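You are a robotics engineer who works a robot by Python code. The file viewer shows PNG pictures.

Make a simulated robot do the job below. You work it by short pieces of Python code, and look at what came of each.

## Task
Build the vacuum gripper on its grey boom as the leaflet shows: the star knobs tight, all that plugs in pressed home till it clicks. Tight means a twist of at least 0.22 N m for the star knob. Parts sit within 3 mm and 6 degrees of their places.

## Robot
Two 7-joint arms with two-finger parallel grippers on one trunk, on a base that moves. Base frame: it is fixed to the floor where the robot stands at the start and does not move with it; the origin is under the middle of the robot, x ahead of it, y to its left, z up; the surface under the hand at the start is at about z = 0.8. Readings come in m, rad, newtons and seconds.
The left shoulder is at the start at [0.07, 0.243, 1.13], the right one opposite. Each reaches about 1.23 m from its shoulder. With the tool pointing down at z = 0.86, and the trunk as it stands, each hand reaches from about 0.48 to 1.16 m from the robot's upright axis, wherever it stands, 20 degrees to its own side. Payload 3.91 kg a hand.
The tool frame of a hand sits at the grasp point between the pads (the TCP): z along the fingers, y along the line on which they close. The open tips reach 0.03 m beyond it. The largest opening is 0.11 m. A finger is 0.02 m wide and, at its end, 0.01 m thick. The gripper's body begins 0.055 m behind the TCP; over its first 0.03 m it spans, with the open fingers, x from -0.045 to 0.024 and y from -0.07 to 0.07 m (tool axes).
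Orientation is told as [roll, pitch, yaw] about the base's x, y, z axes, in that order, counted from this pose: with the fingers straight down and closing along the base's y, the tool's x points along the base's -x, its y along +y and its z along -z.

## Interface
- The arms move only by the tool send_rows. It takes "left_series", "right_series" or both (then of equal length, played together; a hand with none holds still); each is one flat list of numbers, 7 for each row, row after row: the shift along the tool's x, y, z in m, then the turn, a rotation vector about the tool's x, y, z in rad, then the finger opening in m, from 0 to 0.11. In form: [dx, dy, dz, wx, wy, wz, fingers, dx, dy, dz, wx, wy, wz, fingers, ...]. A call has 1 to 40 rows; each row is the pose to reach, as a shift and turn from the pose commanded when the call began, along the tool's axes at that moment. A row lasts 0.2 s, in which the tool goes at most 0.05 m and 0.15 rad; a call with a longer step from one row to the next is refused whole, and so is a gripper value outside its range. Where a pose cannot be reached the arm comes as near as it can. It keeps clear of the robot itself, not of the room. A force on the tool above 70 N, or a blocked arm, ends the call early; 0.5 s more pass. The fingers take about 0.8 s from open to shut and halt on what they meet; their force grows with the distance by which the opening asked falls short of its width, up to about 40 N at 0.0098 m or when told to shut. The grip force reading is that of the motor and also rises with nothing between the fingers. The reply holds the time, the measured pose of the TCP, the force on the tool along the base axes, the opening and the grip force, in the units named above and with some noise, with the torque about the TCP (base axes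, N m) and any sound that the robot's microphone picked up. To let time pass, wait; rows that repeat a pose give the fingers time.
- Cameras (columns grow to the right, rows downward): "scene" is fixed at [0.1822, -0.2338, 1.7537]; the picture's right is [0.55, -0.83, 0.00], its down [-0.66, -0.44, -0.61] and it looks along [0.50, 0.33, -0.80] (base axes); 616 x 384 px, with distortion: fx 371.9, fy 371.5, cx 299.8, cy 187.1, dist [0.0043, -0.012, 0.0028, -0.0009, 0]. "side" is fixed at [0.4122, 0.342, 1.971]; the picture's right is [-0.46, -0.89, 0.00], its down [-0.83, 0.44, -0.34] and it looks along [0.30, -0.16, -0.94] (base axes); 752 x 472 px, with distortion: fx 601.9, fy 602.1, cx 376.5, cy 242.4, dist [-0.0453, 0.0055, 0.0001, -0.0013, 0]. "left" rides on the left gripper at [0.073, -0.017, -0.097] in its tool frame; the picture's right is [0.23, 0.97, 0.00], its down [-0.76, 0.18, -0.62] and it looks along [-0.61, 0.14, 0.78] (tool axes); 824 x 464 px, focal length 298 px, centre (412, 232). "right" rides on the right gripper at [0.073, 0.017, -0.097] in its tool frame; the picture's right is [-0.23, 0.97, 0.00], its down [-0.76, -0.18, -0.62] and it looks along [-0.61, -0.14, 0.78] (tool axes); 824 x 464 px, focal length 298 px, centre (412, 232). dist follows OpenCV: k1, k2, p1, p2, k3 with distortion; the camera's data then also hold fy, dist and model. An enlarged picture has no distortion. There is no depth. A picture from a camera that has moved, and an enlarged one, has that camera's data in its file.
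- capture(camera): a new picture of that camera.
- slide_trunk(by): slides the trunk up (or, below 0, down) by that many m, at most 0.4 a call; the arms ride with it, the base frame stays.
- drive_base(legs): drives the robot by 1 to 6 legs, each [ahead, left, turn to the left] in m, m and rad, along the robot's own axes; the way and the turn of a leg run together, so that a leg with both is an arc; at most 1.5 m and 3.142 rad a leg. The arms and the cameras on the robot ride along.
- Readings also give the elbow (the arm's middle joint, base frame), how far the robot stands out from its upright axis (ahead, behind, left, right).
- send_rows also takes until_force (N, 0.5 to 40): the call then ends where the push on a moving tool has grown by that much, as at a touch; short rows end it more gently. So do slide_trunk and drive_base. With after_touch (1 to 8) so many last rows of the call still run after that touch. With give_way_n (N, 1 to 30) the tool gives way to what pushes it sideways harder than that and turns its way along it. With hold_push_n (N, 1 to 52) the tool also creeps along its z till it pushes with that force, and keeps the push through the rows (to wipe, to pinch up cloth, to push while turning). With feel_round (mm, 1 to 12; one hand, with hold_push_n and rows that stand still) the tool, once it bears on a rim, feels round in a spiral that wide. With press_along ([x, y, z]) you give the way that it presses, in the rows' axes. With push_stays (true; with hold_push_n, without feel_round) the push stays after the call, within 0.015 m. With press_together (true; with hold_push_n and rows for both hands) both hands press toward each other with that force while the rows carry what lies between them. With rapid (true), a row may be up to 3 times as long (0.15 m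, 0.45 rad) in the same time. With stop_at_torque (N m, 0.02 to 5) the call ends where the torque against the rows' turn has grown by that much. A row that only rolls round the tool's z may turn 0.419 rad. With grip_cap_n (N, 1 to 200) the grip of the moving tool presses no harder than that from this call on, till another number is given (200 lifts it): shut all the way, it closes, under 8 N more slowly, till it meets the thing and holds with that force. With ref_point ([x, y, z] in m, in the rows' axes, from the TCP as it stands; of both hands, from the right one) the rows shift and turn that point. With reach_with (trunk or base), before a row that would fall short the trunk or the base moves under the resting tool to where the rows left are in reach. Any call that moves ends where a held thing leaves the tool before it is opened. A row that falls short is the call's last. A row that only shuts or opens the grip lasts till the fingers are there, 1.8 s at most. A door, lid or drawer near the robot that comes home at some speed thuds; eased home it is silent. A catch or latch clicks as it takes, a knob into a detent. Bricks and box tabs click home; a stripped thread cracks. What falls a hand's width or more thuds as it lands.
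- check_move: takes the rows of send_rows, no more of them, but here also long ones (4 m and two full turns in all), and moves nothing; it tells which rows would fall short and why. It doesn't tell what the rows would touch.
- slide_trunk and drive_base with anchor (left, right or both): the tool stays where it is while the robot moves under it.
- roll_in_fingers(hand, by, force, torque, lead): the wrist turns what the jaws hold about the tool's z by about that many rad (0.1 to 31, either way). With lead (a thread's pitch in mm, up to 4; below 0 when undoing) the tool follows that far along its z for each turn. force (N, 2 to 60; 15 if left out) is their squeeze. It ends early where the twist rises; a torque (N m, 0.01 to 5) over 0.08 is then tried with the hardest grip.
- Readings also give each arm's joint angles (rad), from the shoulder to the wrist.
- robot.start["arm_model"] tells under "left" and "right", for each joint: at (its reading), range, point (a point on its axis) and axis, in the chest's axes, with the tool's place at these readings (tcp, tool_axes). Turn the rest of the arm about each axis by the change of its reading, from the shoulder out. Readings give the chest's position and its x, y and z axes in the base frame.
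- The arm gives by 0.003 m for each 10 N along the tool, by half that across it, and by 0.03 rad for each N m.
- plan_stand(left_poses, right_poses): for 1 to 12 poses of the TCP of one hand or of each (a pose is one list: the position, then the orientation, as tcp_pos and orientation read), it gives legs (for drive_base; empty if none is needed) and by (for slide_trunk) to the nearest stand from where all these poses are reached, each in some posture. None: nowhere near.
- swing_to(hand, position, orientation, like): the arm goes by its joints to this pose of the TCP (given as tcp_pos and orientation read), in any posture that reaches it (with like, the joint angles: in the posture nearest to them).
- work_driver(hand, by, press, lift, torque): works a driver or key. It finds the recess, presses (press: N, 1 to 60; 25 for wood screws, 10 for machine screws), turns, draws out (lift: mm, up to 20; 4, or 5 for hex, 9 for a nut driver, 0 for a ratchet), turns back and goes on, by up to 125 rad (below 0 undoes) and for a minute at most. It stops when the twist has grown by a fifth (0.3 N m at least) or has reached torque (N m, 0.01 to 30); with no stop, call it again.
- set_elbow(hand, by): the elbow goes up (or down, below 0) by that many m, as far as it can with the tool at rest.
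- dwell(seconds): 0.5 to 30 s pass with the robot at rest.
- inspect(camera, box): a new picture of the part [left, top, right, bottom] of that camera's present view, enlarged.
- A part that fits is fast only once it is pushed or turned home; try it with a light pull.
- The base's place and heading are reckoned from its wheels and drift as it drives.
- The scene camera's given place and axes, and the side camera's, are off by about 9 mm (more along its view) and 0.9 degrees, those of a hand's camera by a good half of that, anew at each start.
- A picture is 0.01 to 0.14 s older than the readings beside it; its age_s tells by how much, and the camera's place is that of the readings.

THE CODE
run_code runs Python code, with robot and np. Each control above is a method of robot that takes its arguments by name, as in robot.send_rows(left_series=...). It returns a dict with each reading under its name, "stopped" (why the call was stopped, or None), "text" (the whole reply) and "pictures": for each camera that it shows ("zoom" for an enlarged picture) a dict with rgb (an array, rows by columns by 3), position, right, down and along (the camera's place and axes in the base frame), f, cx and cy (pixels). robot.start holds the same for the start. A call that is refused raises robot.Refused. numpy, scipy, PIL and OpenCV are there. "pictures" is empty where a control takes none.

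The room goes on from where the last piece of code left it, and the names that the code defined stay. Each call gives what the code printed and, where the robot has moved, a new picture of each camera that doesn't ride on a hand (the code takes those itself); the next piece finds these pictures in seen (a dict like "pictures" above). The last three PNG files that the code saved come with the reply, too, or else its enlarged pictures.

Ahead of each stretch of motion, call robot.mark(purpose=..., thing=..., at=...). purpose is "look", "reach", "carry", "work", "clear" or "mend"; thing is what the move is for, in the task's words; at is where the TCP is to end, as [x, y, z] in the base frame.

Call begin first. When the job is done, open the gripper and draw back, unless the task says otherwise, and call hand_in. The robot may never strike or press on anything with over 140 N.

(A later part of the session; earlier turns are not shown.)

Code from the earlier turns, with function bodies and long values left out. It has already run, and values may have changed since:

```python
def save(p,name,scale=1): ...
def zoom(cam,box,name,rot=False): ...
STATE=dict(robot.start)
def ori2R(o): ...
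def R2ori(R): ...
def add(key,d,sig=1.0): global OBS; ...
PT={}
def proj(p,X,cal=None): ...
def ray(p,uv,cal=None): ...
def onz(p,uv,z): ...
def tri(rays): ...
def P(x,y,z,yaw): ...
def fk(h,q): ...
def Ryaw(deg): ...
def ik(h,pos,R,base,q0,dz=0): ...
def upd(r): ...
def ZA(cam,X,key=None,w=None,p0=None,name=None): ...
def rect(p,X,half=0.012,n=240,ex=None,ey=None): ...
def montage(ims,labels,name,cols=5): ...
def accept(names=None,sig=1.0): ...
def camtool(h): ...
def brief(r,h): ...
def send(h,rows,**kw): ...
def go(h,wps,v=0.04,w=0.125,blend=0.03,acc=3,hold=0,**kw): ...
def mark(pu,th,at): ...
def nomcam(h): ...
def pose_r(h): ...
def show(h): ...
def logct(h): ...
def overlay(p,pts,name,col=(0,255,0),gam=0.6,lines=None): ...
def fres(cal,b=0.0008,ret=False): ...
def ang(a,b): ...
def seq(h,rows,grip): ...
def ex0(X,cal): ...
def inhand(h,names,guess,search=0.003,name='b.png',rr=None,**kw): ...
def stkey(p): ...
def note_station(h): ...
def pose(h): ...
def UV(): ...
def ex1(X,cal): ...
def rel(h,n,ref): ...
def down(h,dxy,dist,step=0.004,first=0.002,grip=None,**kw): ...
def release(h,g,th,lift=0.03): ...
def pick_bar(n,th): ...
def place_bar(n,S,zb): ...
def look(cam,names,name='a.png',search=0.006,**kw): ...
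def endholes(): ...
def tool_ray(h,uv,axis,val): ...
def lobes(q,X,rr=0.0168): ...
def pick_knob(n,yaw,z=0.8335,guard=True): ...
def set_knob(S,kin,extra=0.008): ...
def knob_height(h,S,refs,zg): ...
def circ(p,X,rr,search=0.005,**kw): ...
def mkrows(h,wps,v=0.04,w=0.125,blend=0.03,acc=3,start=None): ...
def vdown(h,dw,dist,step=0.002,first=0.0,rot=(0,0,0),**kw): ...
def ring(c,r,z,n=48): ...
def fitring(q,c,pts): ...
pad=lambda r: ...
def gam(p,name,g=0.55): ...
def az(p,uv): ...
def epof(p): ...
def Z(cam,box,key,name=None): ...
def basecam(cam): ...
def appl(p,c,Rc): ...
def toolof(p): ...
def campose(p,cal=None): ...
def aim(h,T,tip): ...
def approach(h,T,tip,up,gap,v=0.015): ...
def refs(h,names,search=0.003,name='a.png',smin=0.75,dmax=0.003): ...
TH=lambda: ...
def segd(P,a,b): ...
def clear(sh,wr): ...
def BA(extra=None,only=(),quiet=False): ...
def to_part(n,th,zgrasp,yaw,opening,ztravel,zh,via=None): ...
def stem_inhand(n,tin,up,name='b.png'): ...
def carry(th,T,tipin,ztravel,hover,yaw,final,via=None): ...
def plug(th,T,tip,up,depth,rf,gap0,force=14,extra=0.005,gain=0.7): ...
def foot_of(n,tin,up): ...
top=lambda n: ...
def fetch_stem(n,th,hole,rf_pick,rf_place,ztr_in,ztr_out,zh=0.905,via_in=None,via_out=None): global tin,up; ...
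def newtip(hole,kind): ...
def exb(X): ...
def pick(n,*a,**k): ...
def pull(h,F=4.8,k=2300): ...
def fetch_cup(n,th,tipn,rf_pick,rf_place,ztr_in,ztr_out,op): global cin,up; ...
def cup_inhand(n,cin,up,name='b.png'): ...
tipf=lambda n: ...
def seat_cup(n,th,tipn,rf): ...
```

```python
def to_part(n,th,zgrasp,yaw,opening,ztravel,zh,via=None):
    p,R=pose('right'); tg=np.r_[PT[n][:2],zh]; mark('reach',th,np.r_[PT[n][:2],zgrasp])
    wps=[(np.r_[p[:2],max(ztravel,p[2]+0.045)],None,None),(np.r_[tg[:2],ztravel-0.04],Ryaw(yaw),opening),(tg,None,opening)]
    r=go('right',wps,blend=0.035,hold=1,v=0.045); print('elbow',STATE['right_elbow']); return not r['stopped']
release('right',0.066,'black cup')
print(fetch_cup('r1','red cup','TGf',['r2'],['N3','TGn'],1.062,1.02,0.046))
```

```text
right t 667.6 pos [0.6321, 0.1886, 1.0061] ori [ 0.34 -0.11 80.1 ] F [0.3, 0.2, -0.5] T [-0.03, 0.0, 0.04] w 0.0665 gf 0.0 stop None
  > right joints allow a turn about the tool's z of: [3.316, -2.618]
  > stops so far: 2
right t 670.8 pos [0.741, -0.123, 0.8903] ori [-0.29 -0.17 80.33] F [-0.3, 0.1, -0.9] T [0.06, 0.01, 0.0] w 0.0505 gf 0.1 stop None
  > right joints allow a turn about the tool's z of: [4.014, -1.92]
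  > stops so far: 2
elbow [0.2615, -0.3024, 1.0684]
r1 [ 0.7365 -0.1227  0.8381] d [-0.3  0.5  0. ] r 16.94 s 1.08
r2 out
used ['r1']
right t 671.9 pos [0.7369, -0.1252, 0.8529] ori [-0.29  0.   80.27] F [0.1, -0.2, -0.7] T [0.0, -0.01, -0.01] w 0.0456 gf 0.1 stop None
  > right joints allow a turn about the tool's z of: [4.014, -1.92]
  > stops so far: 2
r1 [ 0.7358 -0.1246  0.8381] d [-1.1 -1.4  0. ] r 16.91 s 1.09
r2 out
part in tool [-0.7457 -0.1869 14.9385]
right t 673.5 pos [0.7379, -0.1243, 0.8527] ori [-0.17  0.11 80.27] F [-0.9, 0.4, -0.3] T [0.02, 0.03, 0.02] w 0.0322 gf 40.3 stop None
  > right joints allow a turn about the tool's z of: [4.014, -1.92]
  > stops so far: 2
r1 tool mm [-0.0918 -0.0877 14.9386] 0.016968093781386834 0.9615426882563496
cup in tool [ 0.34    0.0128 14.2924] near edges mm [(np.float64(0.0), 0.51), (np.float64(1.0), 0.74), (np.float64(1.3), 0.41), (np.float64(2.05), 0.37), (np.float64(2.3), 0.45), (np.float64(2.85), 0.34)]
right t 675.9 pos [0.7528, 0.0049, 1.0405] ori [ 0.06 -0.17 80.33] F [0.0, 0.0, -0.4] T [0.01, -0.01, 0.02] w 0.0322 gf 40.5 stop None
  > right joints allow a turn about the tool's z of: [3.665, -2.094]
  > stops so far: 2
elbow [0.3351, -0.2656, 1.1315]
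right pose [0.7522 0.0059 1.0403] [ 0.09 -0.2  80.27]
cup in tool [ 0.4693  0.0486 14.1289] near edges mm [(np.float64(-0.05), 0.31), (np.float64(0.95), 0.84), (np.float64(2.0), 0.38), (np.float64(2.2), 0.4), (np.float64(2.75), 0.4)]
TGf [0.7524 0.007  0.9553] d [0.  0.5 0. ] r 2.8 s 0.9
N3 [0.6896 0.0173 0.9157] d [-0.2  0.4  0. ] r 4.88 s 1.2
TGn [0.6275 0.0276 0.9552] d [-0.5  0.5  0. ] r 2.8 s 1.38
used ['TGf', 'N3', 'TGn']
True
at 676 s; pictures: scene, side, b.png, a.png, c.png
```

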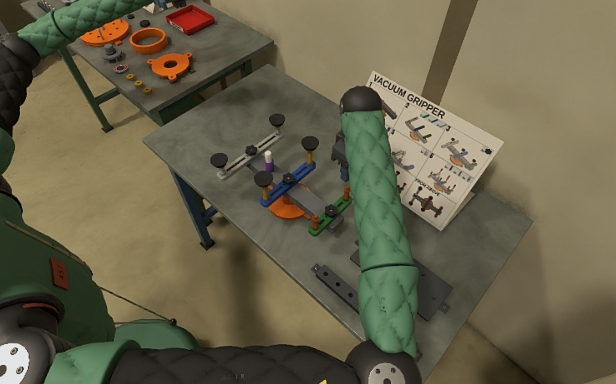

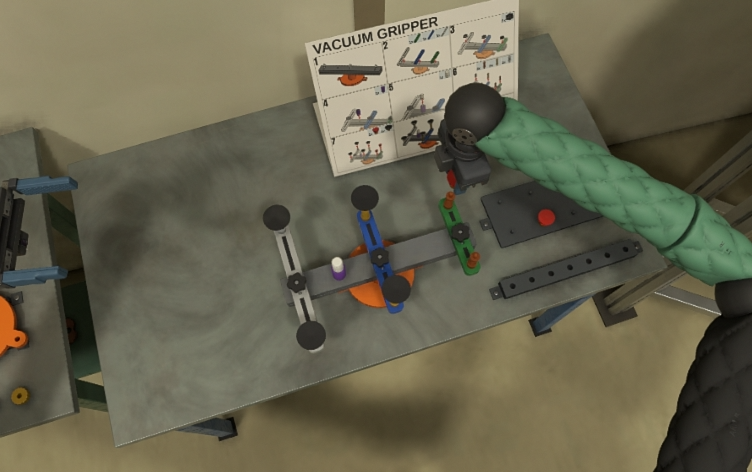

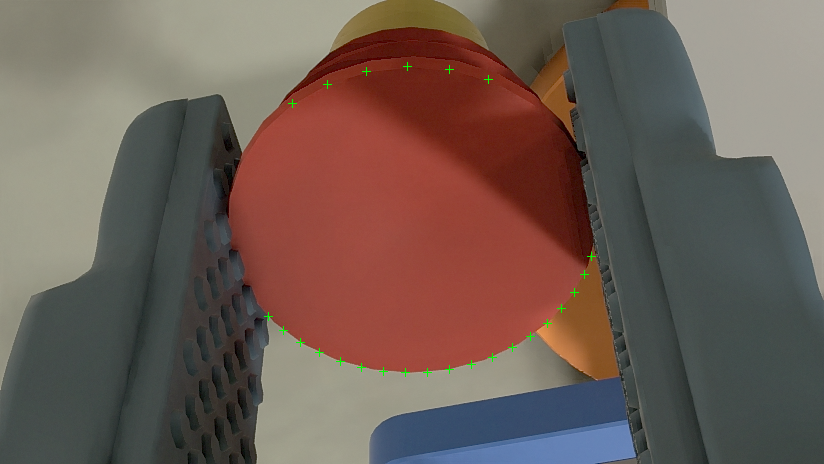

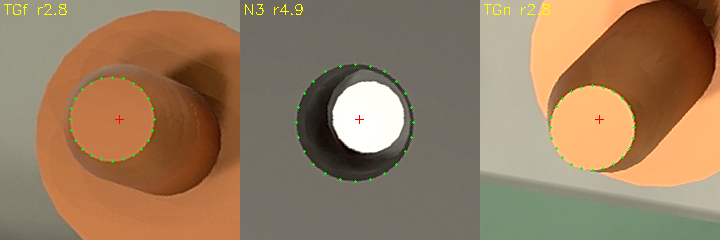

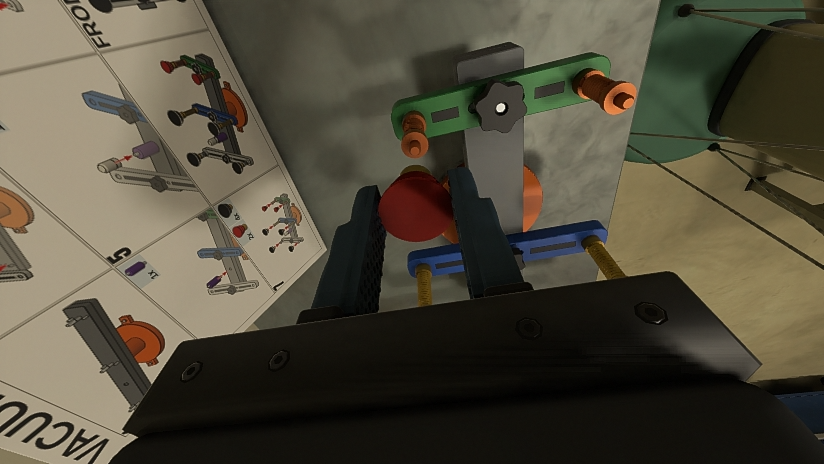

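```python
seat_cup('r1','red cup','TGf',['N3','TGn']); ZA('left',PT['TGf'],name='c.png');
```

```text
cup in tool [ 0.3765  0.0312 14.2353] near edges mm [(np.float64(0.0), 0.33), (np.float64(1.0), 0.94), (np.float64(2.05), 0.43), (np.float64(2.25), 0.44), (np.float64(2.55), 0.36), (np.float64(2.8), 0.44)]
target - tip (mm) [  0.36   1.   -39.42]
right t 677.2 pos [0.7531, 0.0056, 1.0025] ori [-0.17  0.29 80.33] F [-0.1, -0.5, -0.3] T [-0.02, 0.01, 0.01] w 0.0322 gf 40.1 stop None
  > right joints allow a turn about the tool's z of: [3.665, -2.094]
  > stops so far: 2
N3 [0.6896 0.0161 0.9157] d [-0.3 -0.8  0. ] r 4.86 s 1.19
TGn [0.6279 0.0264 0.9554] d [ 0.1 -0.7  0. ] r 2.79 s 1.36
used ['N3', 'TGn']
target - tip (mm) [ 0.65  0.32 -2.2 ]
right t 679.2 pos [0.754, 0.0042, 0.9913] ori [-0.17  0.29 80.33] F [-2.8, -1.7, 11.3] T [0.03, 0.09, 0.0] w 0.0322 gf 39.2 stop None
  > right joints allow a turn about the tool's z of: [3.665, -2.094]
  > heard: snap
  > stops so far: 2
N3 [0.6897 0.0158 0.9157] d [-0.1 -1.1  0. ] r 4.85 s 1.17
TGn [0.6281 0.026  0.9553] d [ 0.1 -1.2  0. ] r 2.79 s 1.34
used ['N3', 'TGn']
target - tip (mm) [ 0.13  0.13 -0.29]
snap True
cup in tool [ 0.4447  0.0534 14.1297] near edges mm [(np.float64(0.0), 0.27), (np.float64(1.0), 0.9), (np.float64(2.2), 0.4), (np.float64(2.8), 0.37)]
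right t 680.3 pos [0.7539, 0.0043, 0.9914] ori [-0.17  0.29 80.33] F [-1.1, -2.8, -3.7] T [-0.03, -0.01, -0.01] w 0.0322 gf 40.2 stop None
  > right joints allow a turn about the tool's z of: [3.665, -2.094]
  > stops so far: 2
at 680 s; pictures: scene, side, a.png, b.png, c.png
```

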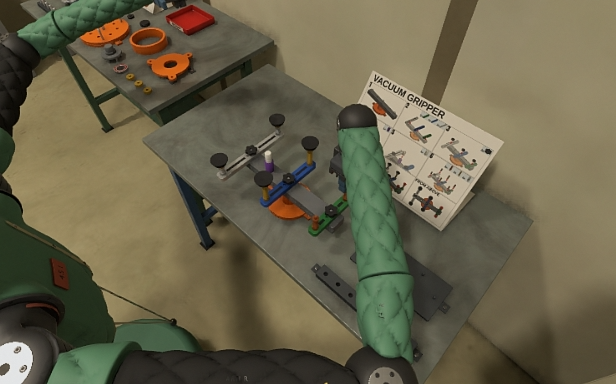

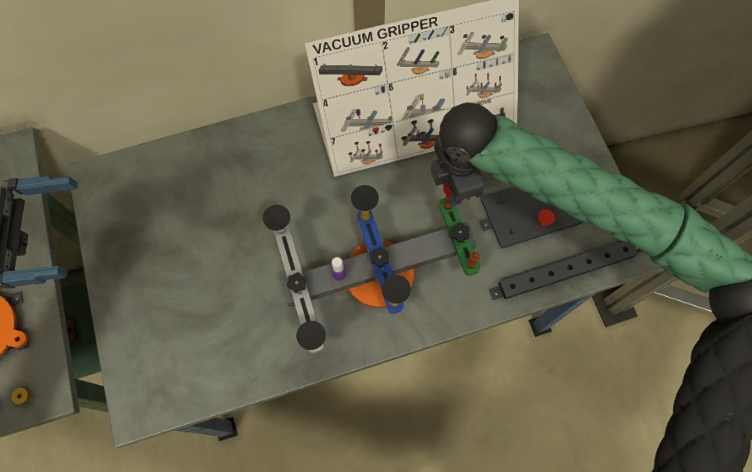

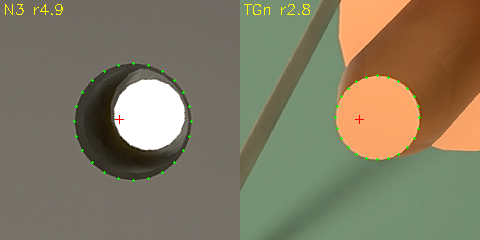

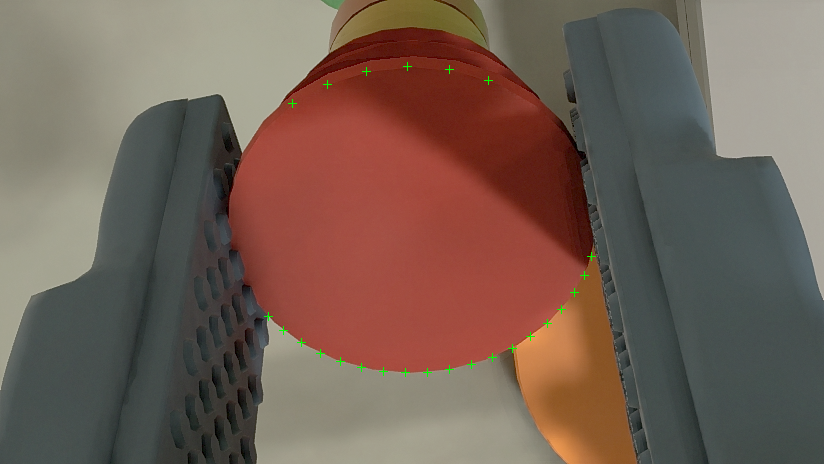

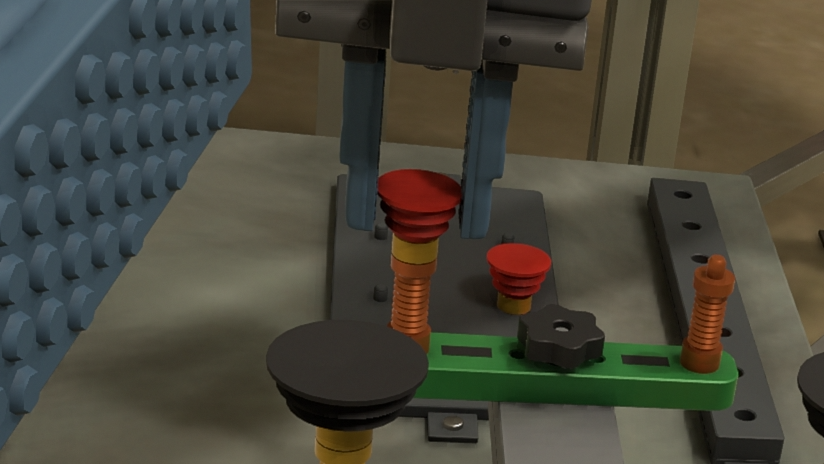

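```python
print(PT.get('r2'), PT.get('TGn'))
show('right')
```

```text
[ 0.6561 -0.1804  0.8381] [0.6279 0.0271 0.9553]
right pose [0.7521 0.0062 0.9915] [-0.22  0.37 80.23]
at 680 s; pictures: none, as the robot has not moved
```

```python
r=release('right',0.05,'red cup')
print(fetch_cup('r2','red cup','TGn',[],['N3'],1.05,1.02,0.046))
```

```text
right t 681.3 pos [0.7534, 0.0066, 0.991] ori [-0.17  0.29 80.33] F [0.0, 0.0, -0.1] T [-0.01, -0.02, 0.0] w 0.0504 gf 0.1 stop None
  > right joints allow a turn about the tool's z of: [3.665, -2.094]
  > stops so far: 2
right t 684.0 pos [0.6589, -0.1816, 0.888] ori [ 0.   -0.23 80.33] F [-0.2, -0.1, -1.2] T [0.02, -0.02, 0.01] w 0.0504 gf 0.0 stop None
  > right joints allow a turn about the tool's z of: [4.014, -1.92]
  > stops so far: 2
elbow [0.1707, -0.3349, 1.0691]
r2 [ 0.6558 -0.1809  0.8381] d [-0.3 -0.5  0. ] r 16.95 s 1.09
used ['r2']
right t 685.0 pos [0.6577, -0.1809, 0.8515] ori [ 0.   -0.17 80.33] F [0.4, 0.0, 0.3] T [0.02, 0.0, -0.03] w 0.0464 gf 0.1 stop None
  > right joints allow a turn about the tool's z of: [4.014, -1.92]
  > stops so far: 2
r2 [ 0.6559 -0.1797  0.8381] d [-0.2  0.7  0. ] r 16.98 s 1.04
part in tool [-0.2636  0.2406 13.7747]
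right t 685.7 pos [0.6576, -0.1809, 0.8512] ori [ 0.06 -0.17 80.33] F [0.5, 0.8, -0.4] T [-0.02, -0.03, 0.0] w 0.0324 gf 40.0 stop None
  > right joints allow a turn about the tool's z of: [4.014, -1.92]
  > stops so far: 2
r2 tool mm [-1.0029 -0.073  13.7763] 0.016918738052576026 0.9325560156059167
cup in tool [-0.7724 -0.0177 13.4906] near edges mm [(np.float64(0.0), 0.98), (np.float64(1.0), 0.74), (np.float64(1.35), 0.4), (np.float64(2.15), 0.33), (np.float64(2.45), 0.41), (np.float64(2.6), 0.41), (np.float64(2.9), 0.34)]
right t 688.5 pos [0.6303, 0.0262, 1.0389] ori [ 0.06 -0.17 80.33] F [0.1, -0.6, -0.5] T [-0.02, -0.02, -0.01] w 0.0324 gf 39.7 stop None
  > right joints allow a turn about the tool's z of: [3.491, -2.269]
  > stops so far: 2
elbow [0.2625, -0.3017, 1.1246]
right pose [0.6287 0.0273 1.0384] [ 0.1  -0.14 80.29]
cup in tool [-0.9501 -0.0471 13.6578] near edges mm [(np.float64(0.05), 0.41), (np.float64(1.1), 0.79), (np.float64(2.25), 0.44), (np.float64(2.35), 0.44), (np.float64(2.5), 0.46)]
TGn [0.6285 0.0274 0.9553] d [0.6 0.3 0. ] r 2.79 s 0.93
N3 [0.6906 0.0171 0.9157] d [0.8 0.2 0. ] r 4.31 s 0.69
used ['TGn', 'N3']
True
at 689 s; pictures: scene, side, b.png, a.png, c.png
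```

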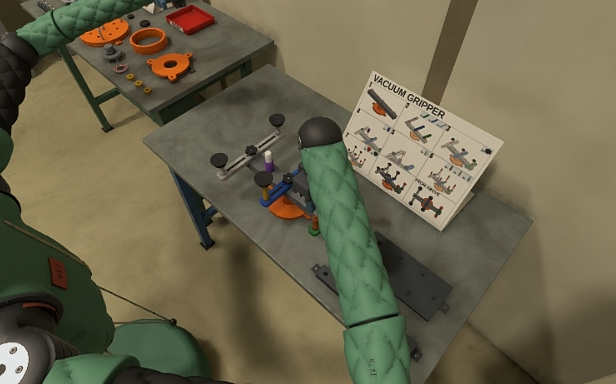

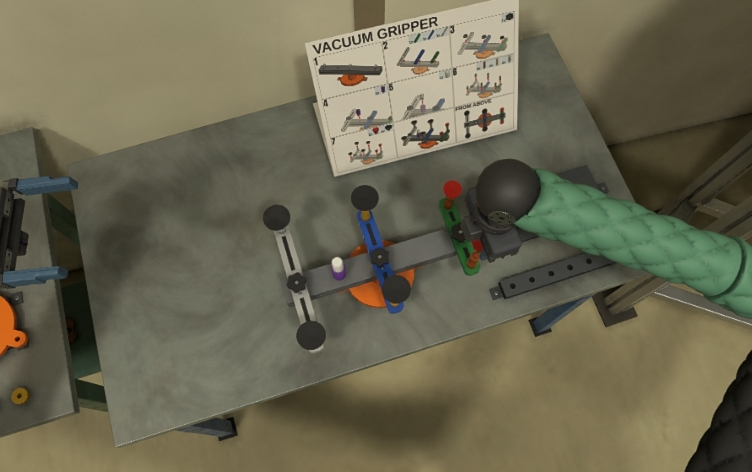

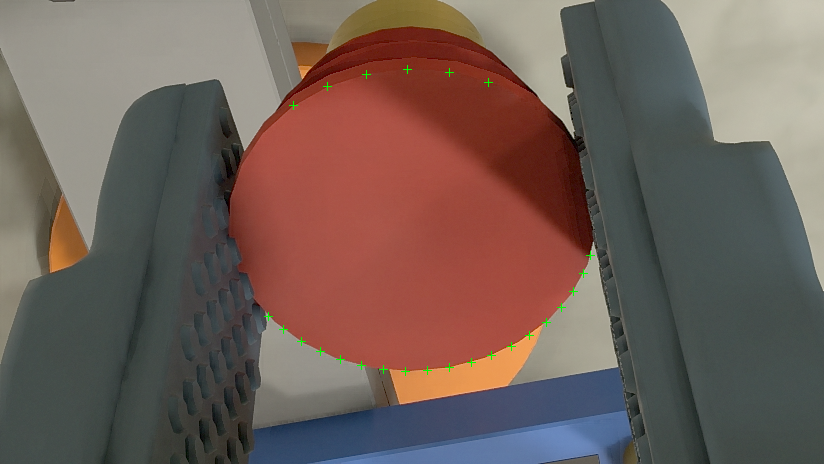

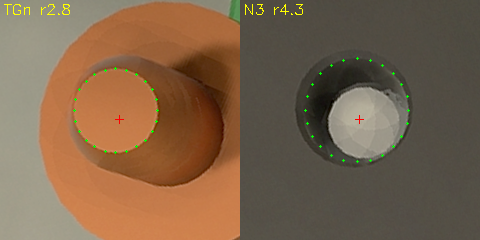

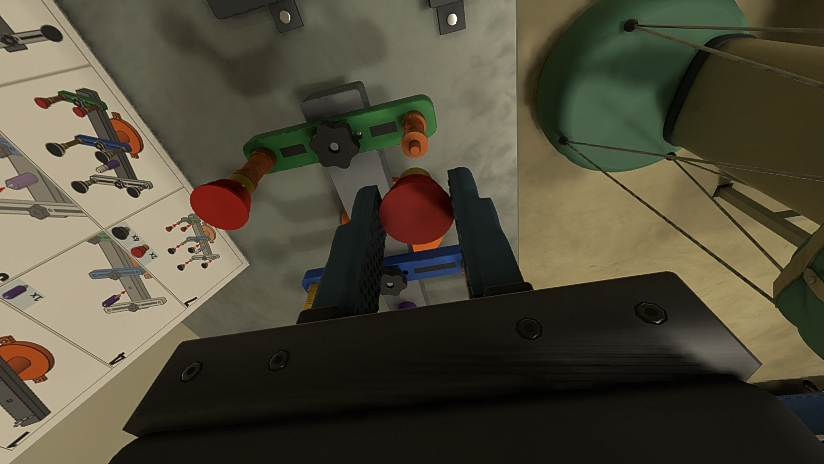

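```python
ok=seat_cup('r2','red cup','TGn',['N3'])
print(ok)
ZA('left',np.array([0.628,0.027,0.97]),name='c.png')
```

```text
cup in tool [-0.9502 -0.0479 13.6592] near edges mm [(np.float64(0.05), 0.41), (np.float64(1.1), 0.81), (np.float64(2.25), 0.45), (np.float64(2.35), 0.45), (np.float64(2.5), 0.47)]
target - tip (mm) [ -0.38  -1.03 -38.24]
right t 689.7 pos [0.6303, 0.0242, 1.0044] ori [ 0.06  0.   80.33] F [0.3, -0.5, 0.2] T [0.0, 0.0, 0.01] w 0.0324 gf 40.5 stop None
  > right joints allow a turn about the tool's z of: [3.491, -2.269]
  > stops so far: 2
N3 [0.6902 0.0163 0.9157] d [ 0.3 -0.5  0. ] r 4.32 s 0.73
used []
target - tip (mm) [-0.78  0.92 -4.28]
right t 691.8 pos [0.6287, 0.0243, 0.9909] ori [-0.06  0.23 80.27] F [0.6, 0.4, 11.7] T [0.08, 0.16, 0.01] w 0.0324 gf 40.3 stop None
  > right joints allow a turn about the tool's z of: [3.491, -2.269]
  > heard: snap
  > stops so far: 2
N3 [0.6896 0.0166 0.9157] d [-0.2 -0.3  0. ] r 4.28 s 0.7
used []
target - tip (mm) [0.14 0.01 0.36]
snap True
cup in tool [-0.9307 -0.065  13.5766] near edges mm [(np.float64(0.1), 0.36), (np.float64(1.15), 0.83), (np.float64(2.3), 0.41), (np.float64(2.5), 0.44), (np.float64(2.75), 0.39)]
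right t 692.9 pos [0.6288, 0.0242, 0.9909] ori [ 0.06  0.23 80.27] F [1.8, 1.4, -2.6] T [0.13, 0.12, 0.01] w 0.0324 gf 40.7 stop None
  > right joints allow a turn about the tool's z of: [3.491, -2.269]
  > stops so far: 2
True
at 693 s; pictures: scene, side, a.png, b.png, c.png
```

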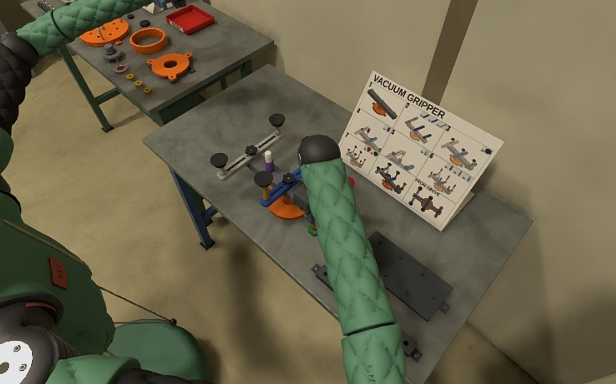

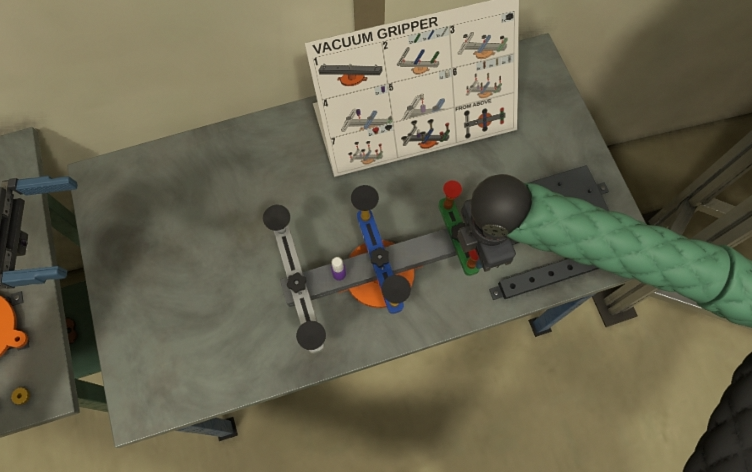

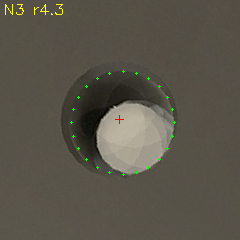

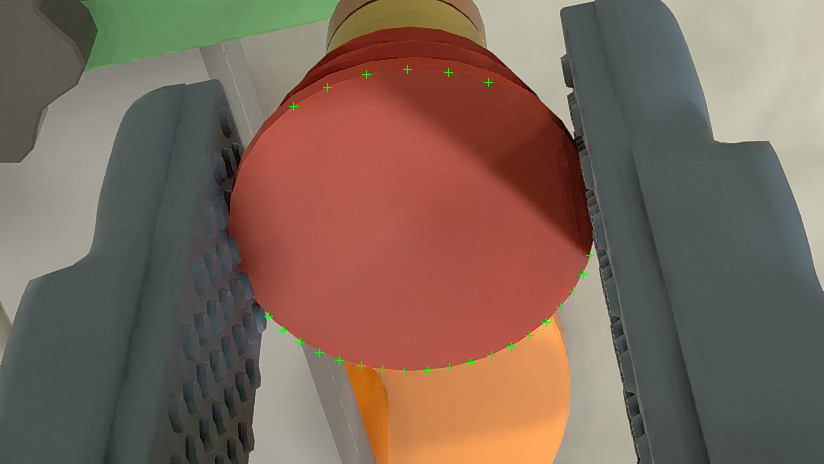

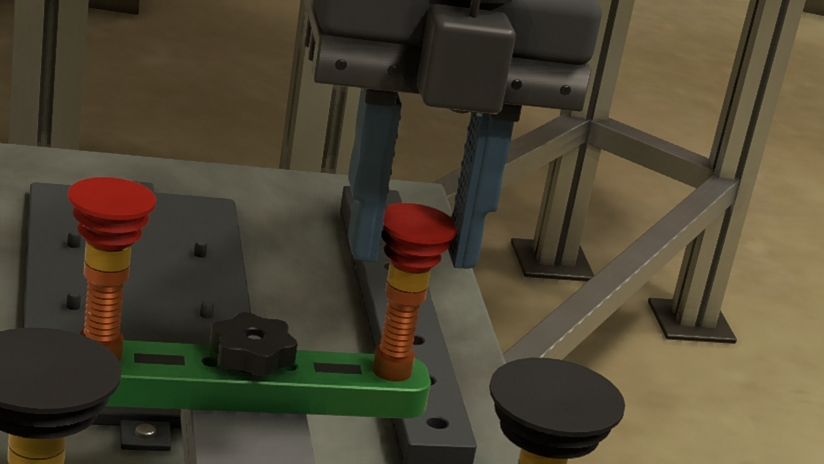

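```python
r=release('right',0.05,'red cup')
p,R=pose('right')
mark('clear','vacuum gripper',[0.62,-0.12,1.09])
r=go('right',[(np.array([p[0],p[1],1.06]),None,None),(np.array([0.62,-0.12,1.09]),None,None)])
show('right')
```

```text
right t 693.8 pos [0.6277, 0.0239, 0.9915] ori [-0.17 -0.11 80.33] F [0.0, -0.4, -0.5] T [-0.02, -0.04, 0.02] w 0.0503 gf 0.1 stop None
  > right joints allow a turn about the tool's z of: [3.491, -2.269]
  > stops so far: 2
right t 696.0 pos [0.6207, -0.1198, 1.0907] ori [-0.17 -0.11 80.33] F [-0.4, 0.0, -0.1] T [-0.01, 0.01, 0.05] w 0.0503 gf 0.1 stop None
  > right joints allow a turn about the tool's z of: [3.84, -2.094]
  > stops so far: 2
right pose [ 0.6196 -0.1191  1.0905] [-0.18 -0.09 80.23]
at 696 s; pictures: scene, side
```

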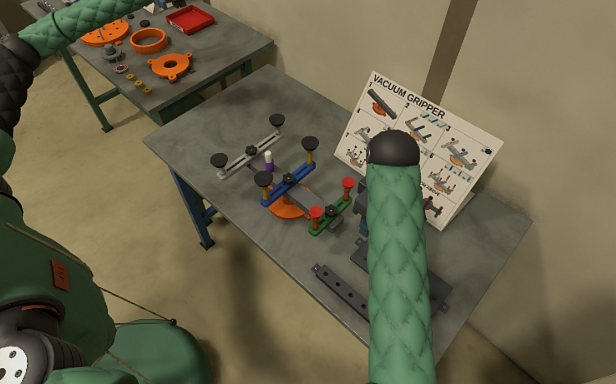

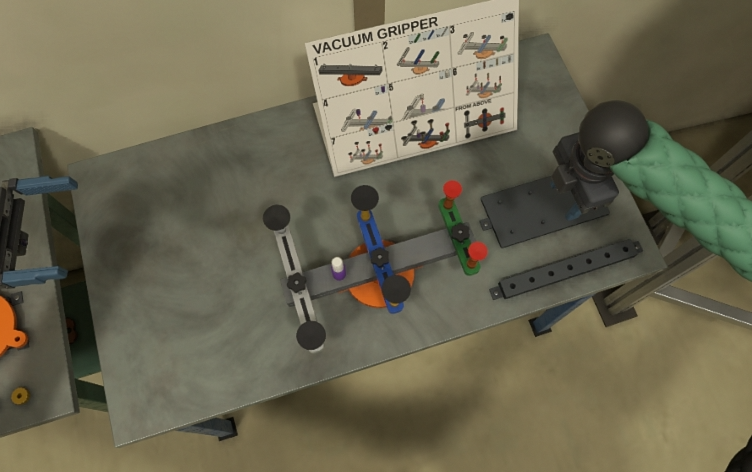

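```python
from PIL import Image
a=robot.inspect(camera='side',box=[250,160,510,360])['pictures']['zoom']['rgb']; Image.fromarray(a).save('a.png')
b=robot.inspect(camera='side',box=[395,85,525,165])['pictures']['zoom']['rgb']; Image.fromarray(b).save('b.png')
c=robot.inspect(camera='scene',box=[195,100,385,245])['pictures']['zoom']['rgb']; Image.fromarray(c).save('c.png')
```

```text
at 696 s; pictures: a.png, b.png, c.png
```

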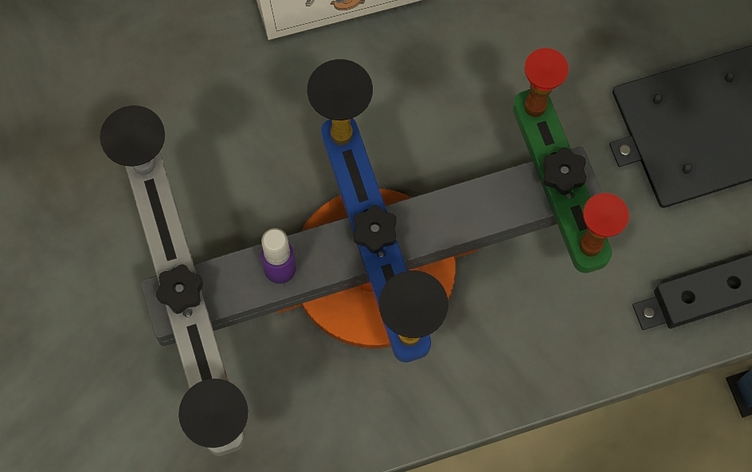

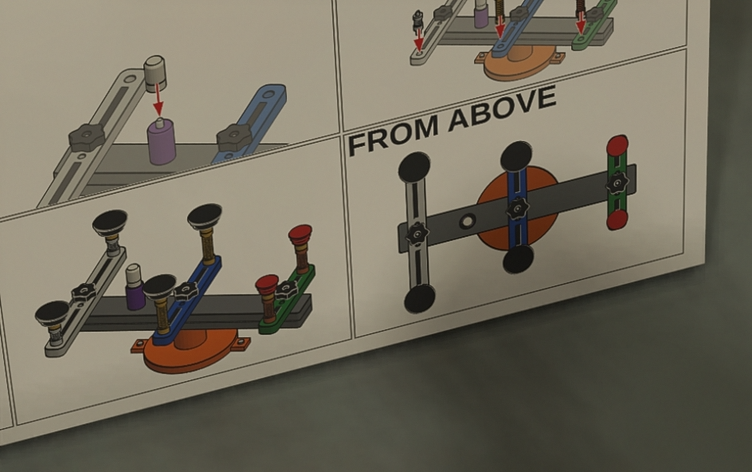

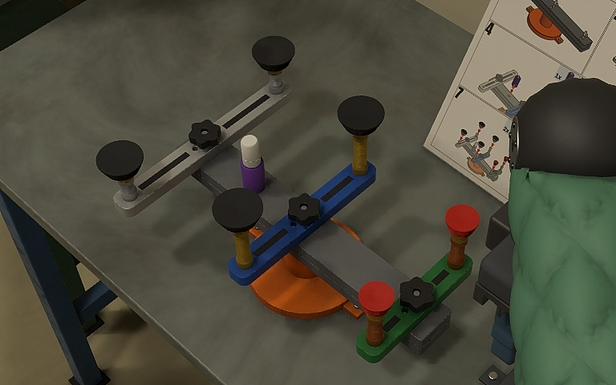

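```python
pc=robot.capture(camera='left')['pictures']['left']; Image.fromarray(pc['rgb']).save('a.png')
ZA('left',np.array([0.74,0.30,0.95]),name='b.png')
ZA('left',np.array([0.71,0.12,0.95]),name='c.png')
```

```text
at 696 s; pictures: a.png, b.png, c.png
```

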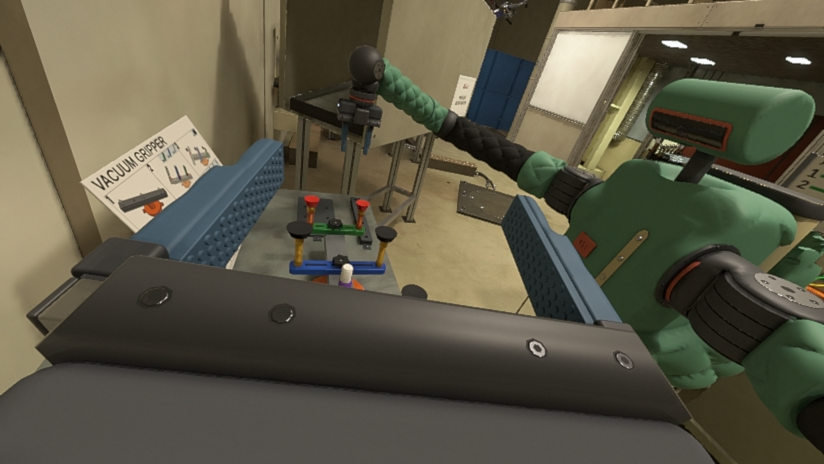

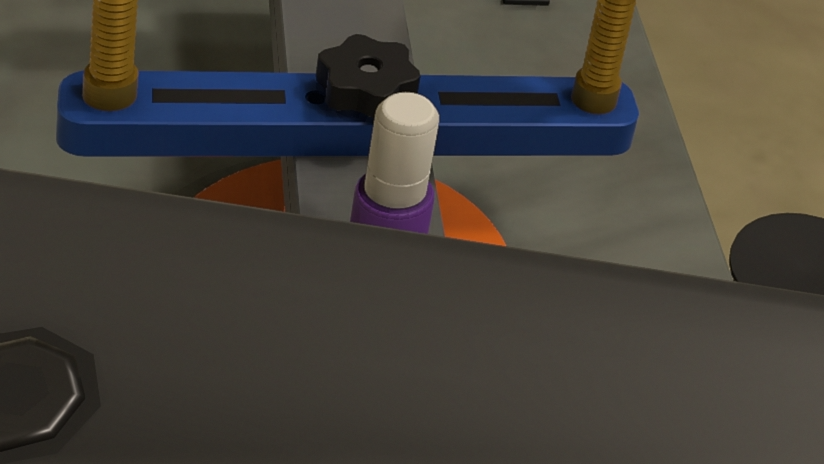

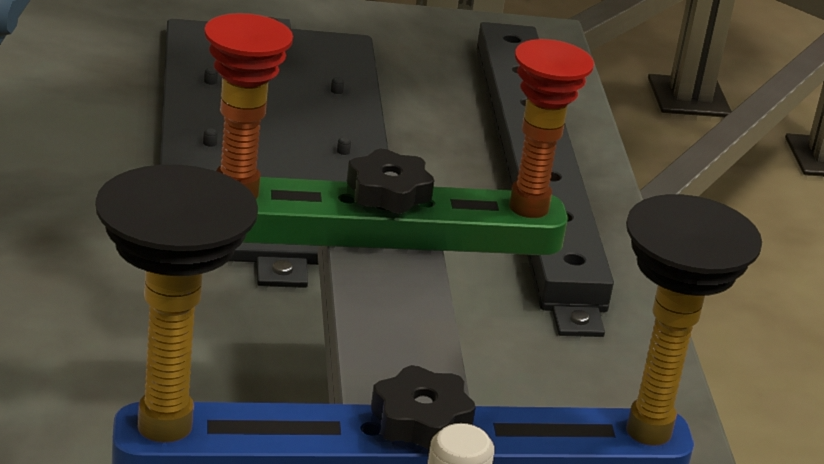

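Request:
hand_in()

```text
Handed in.
```

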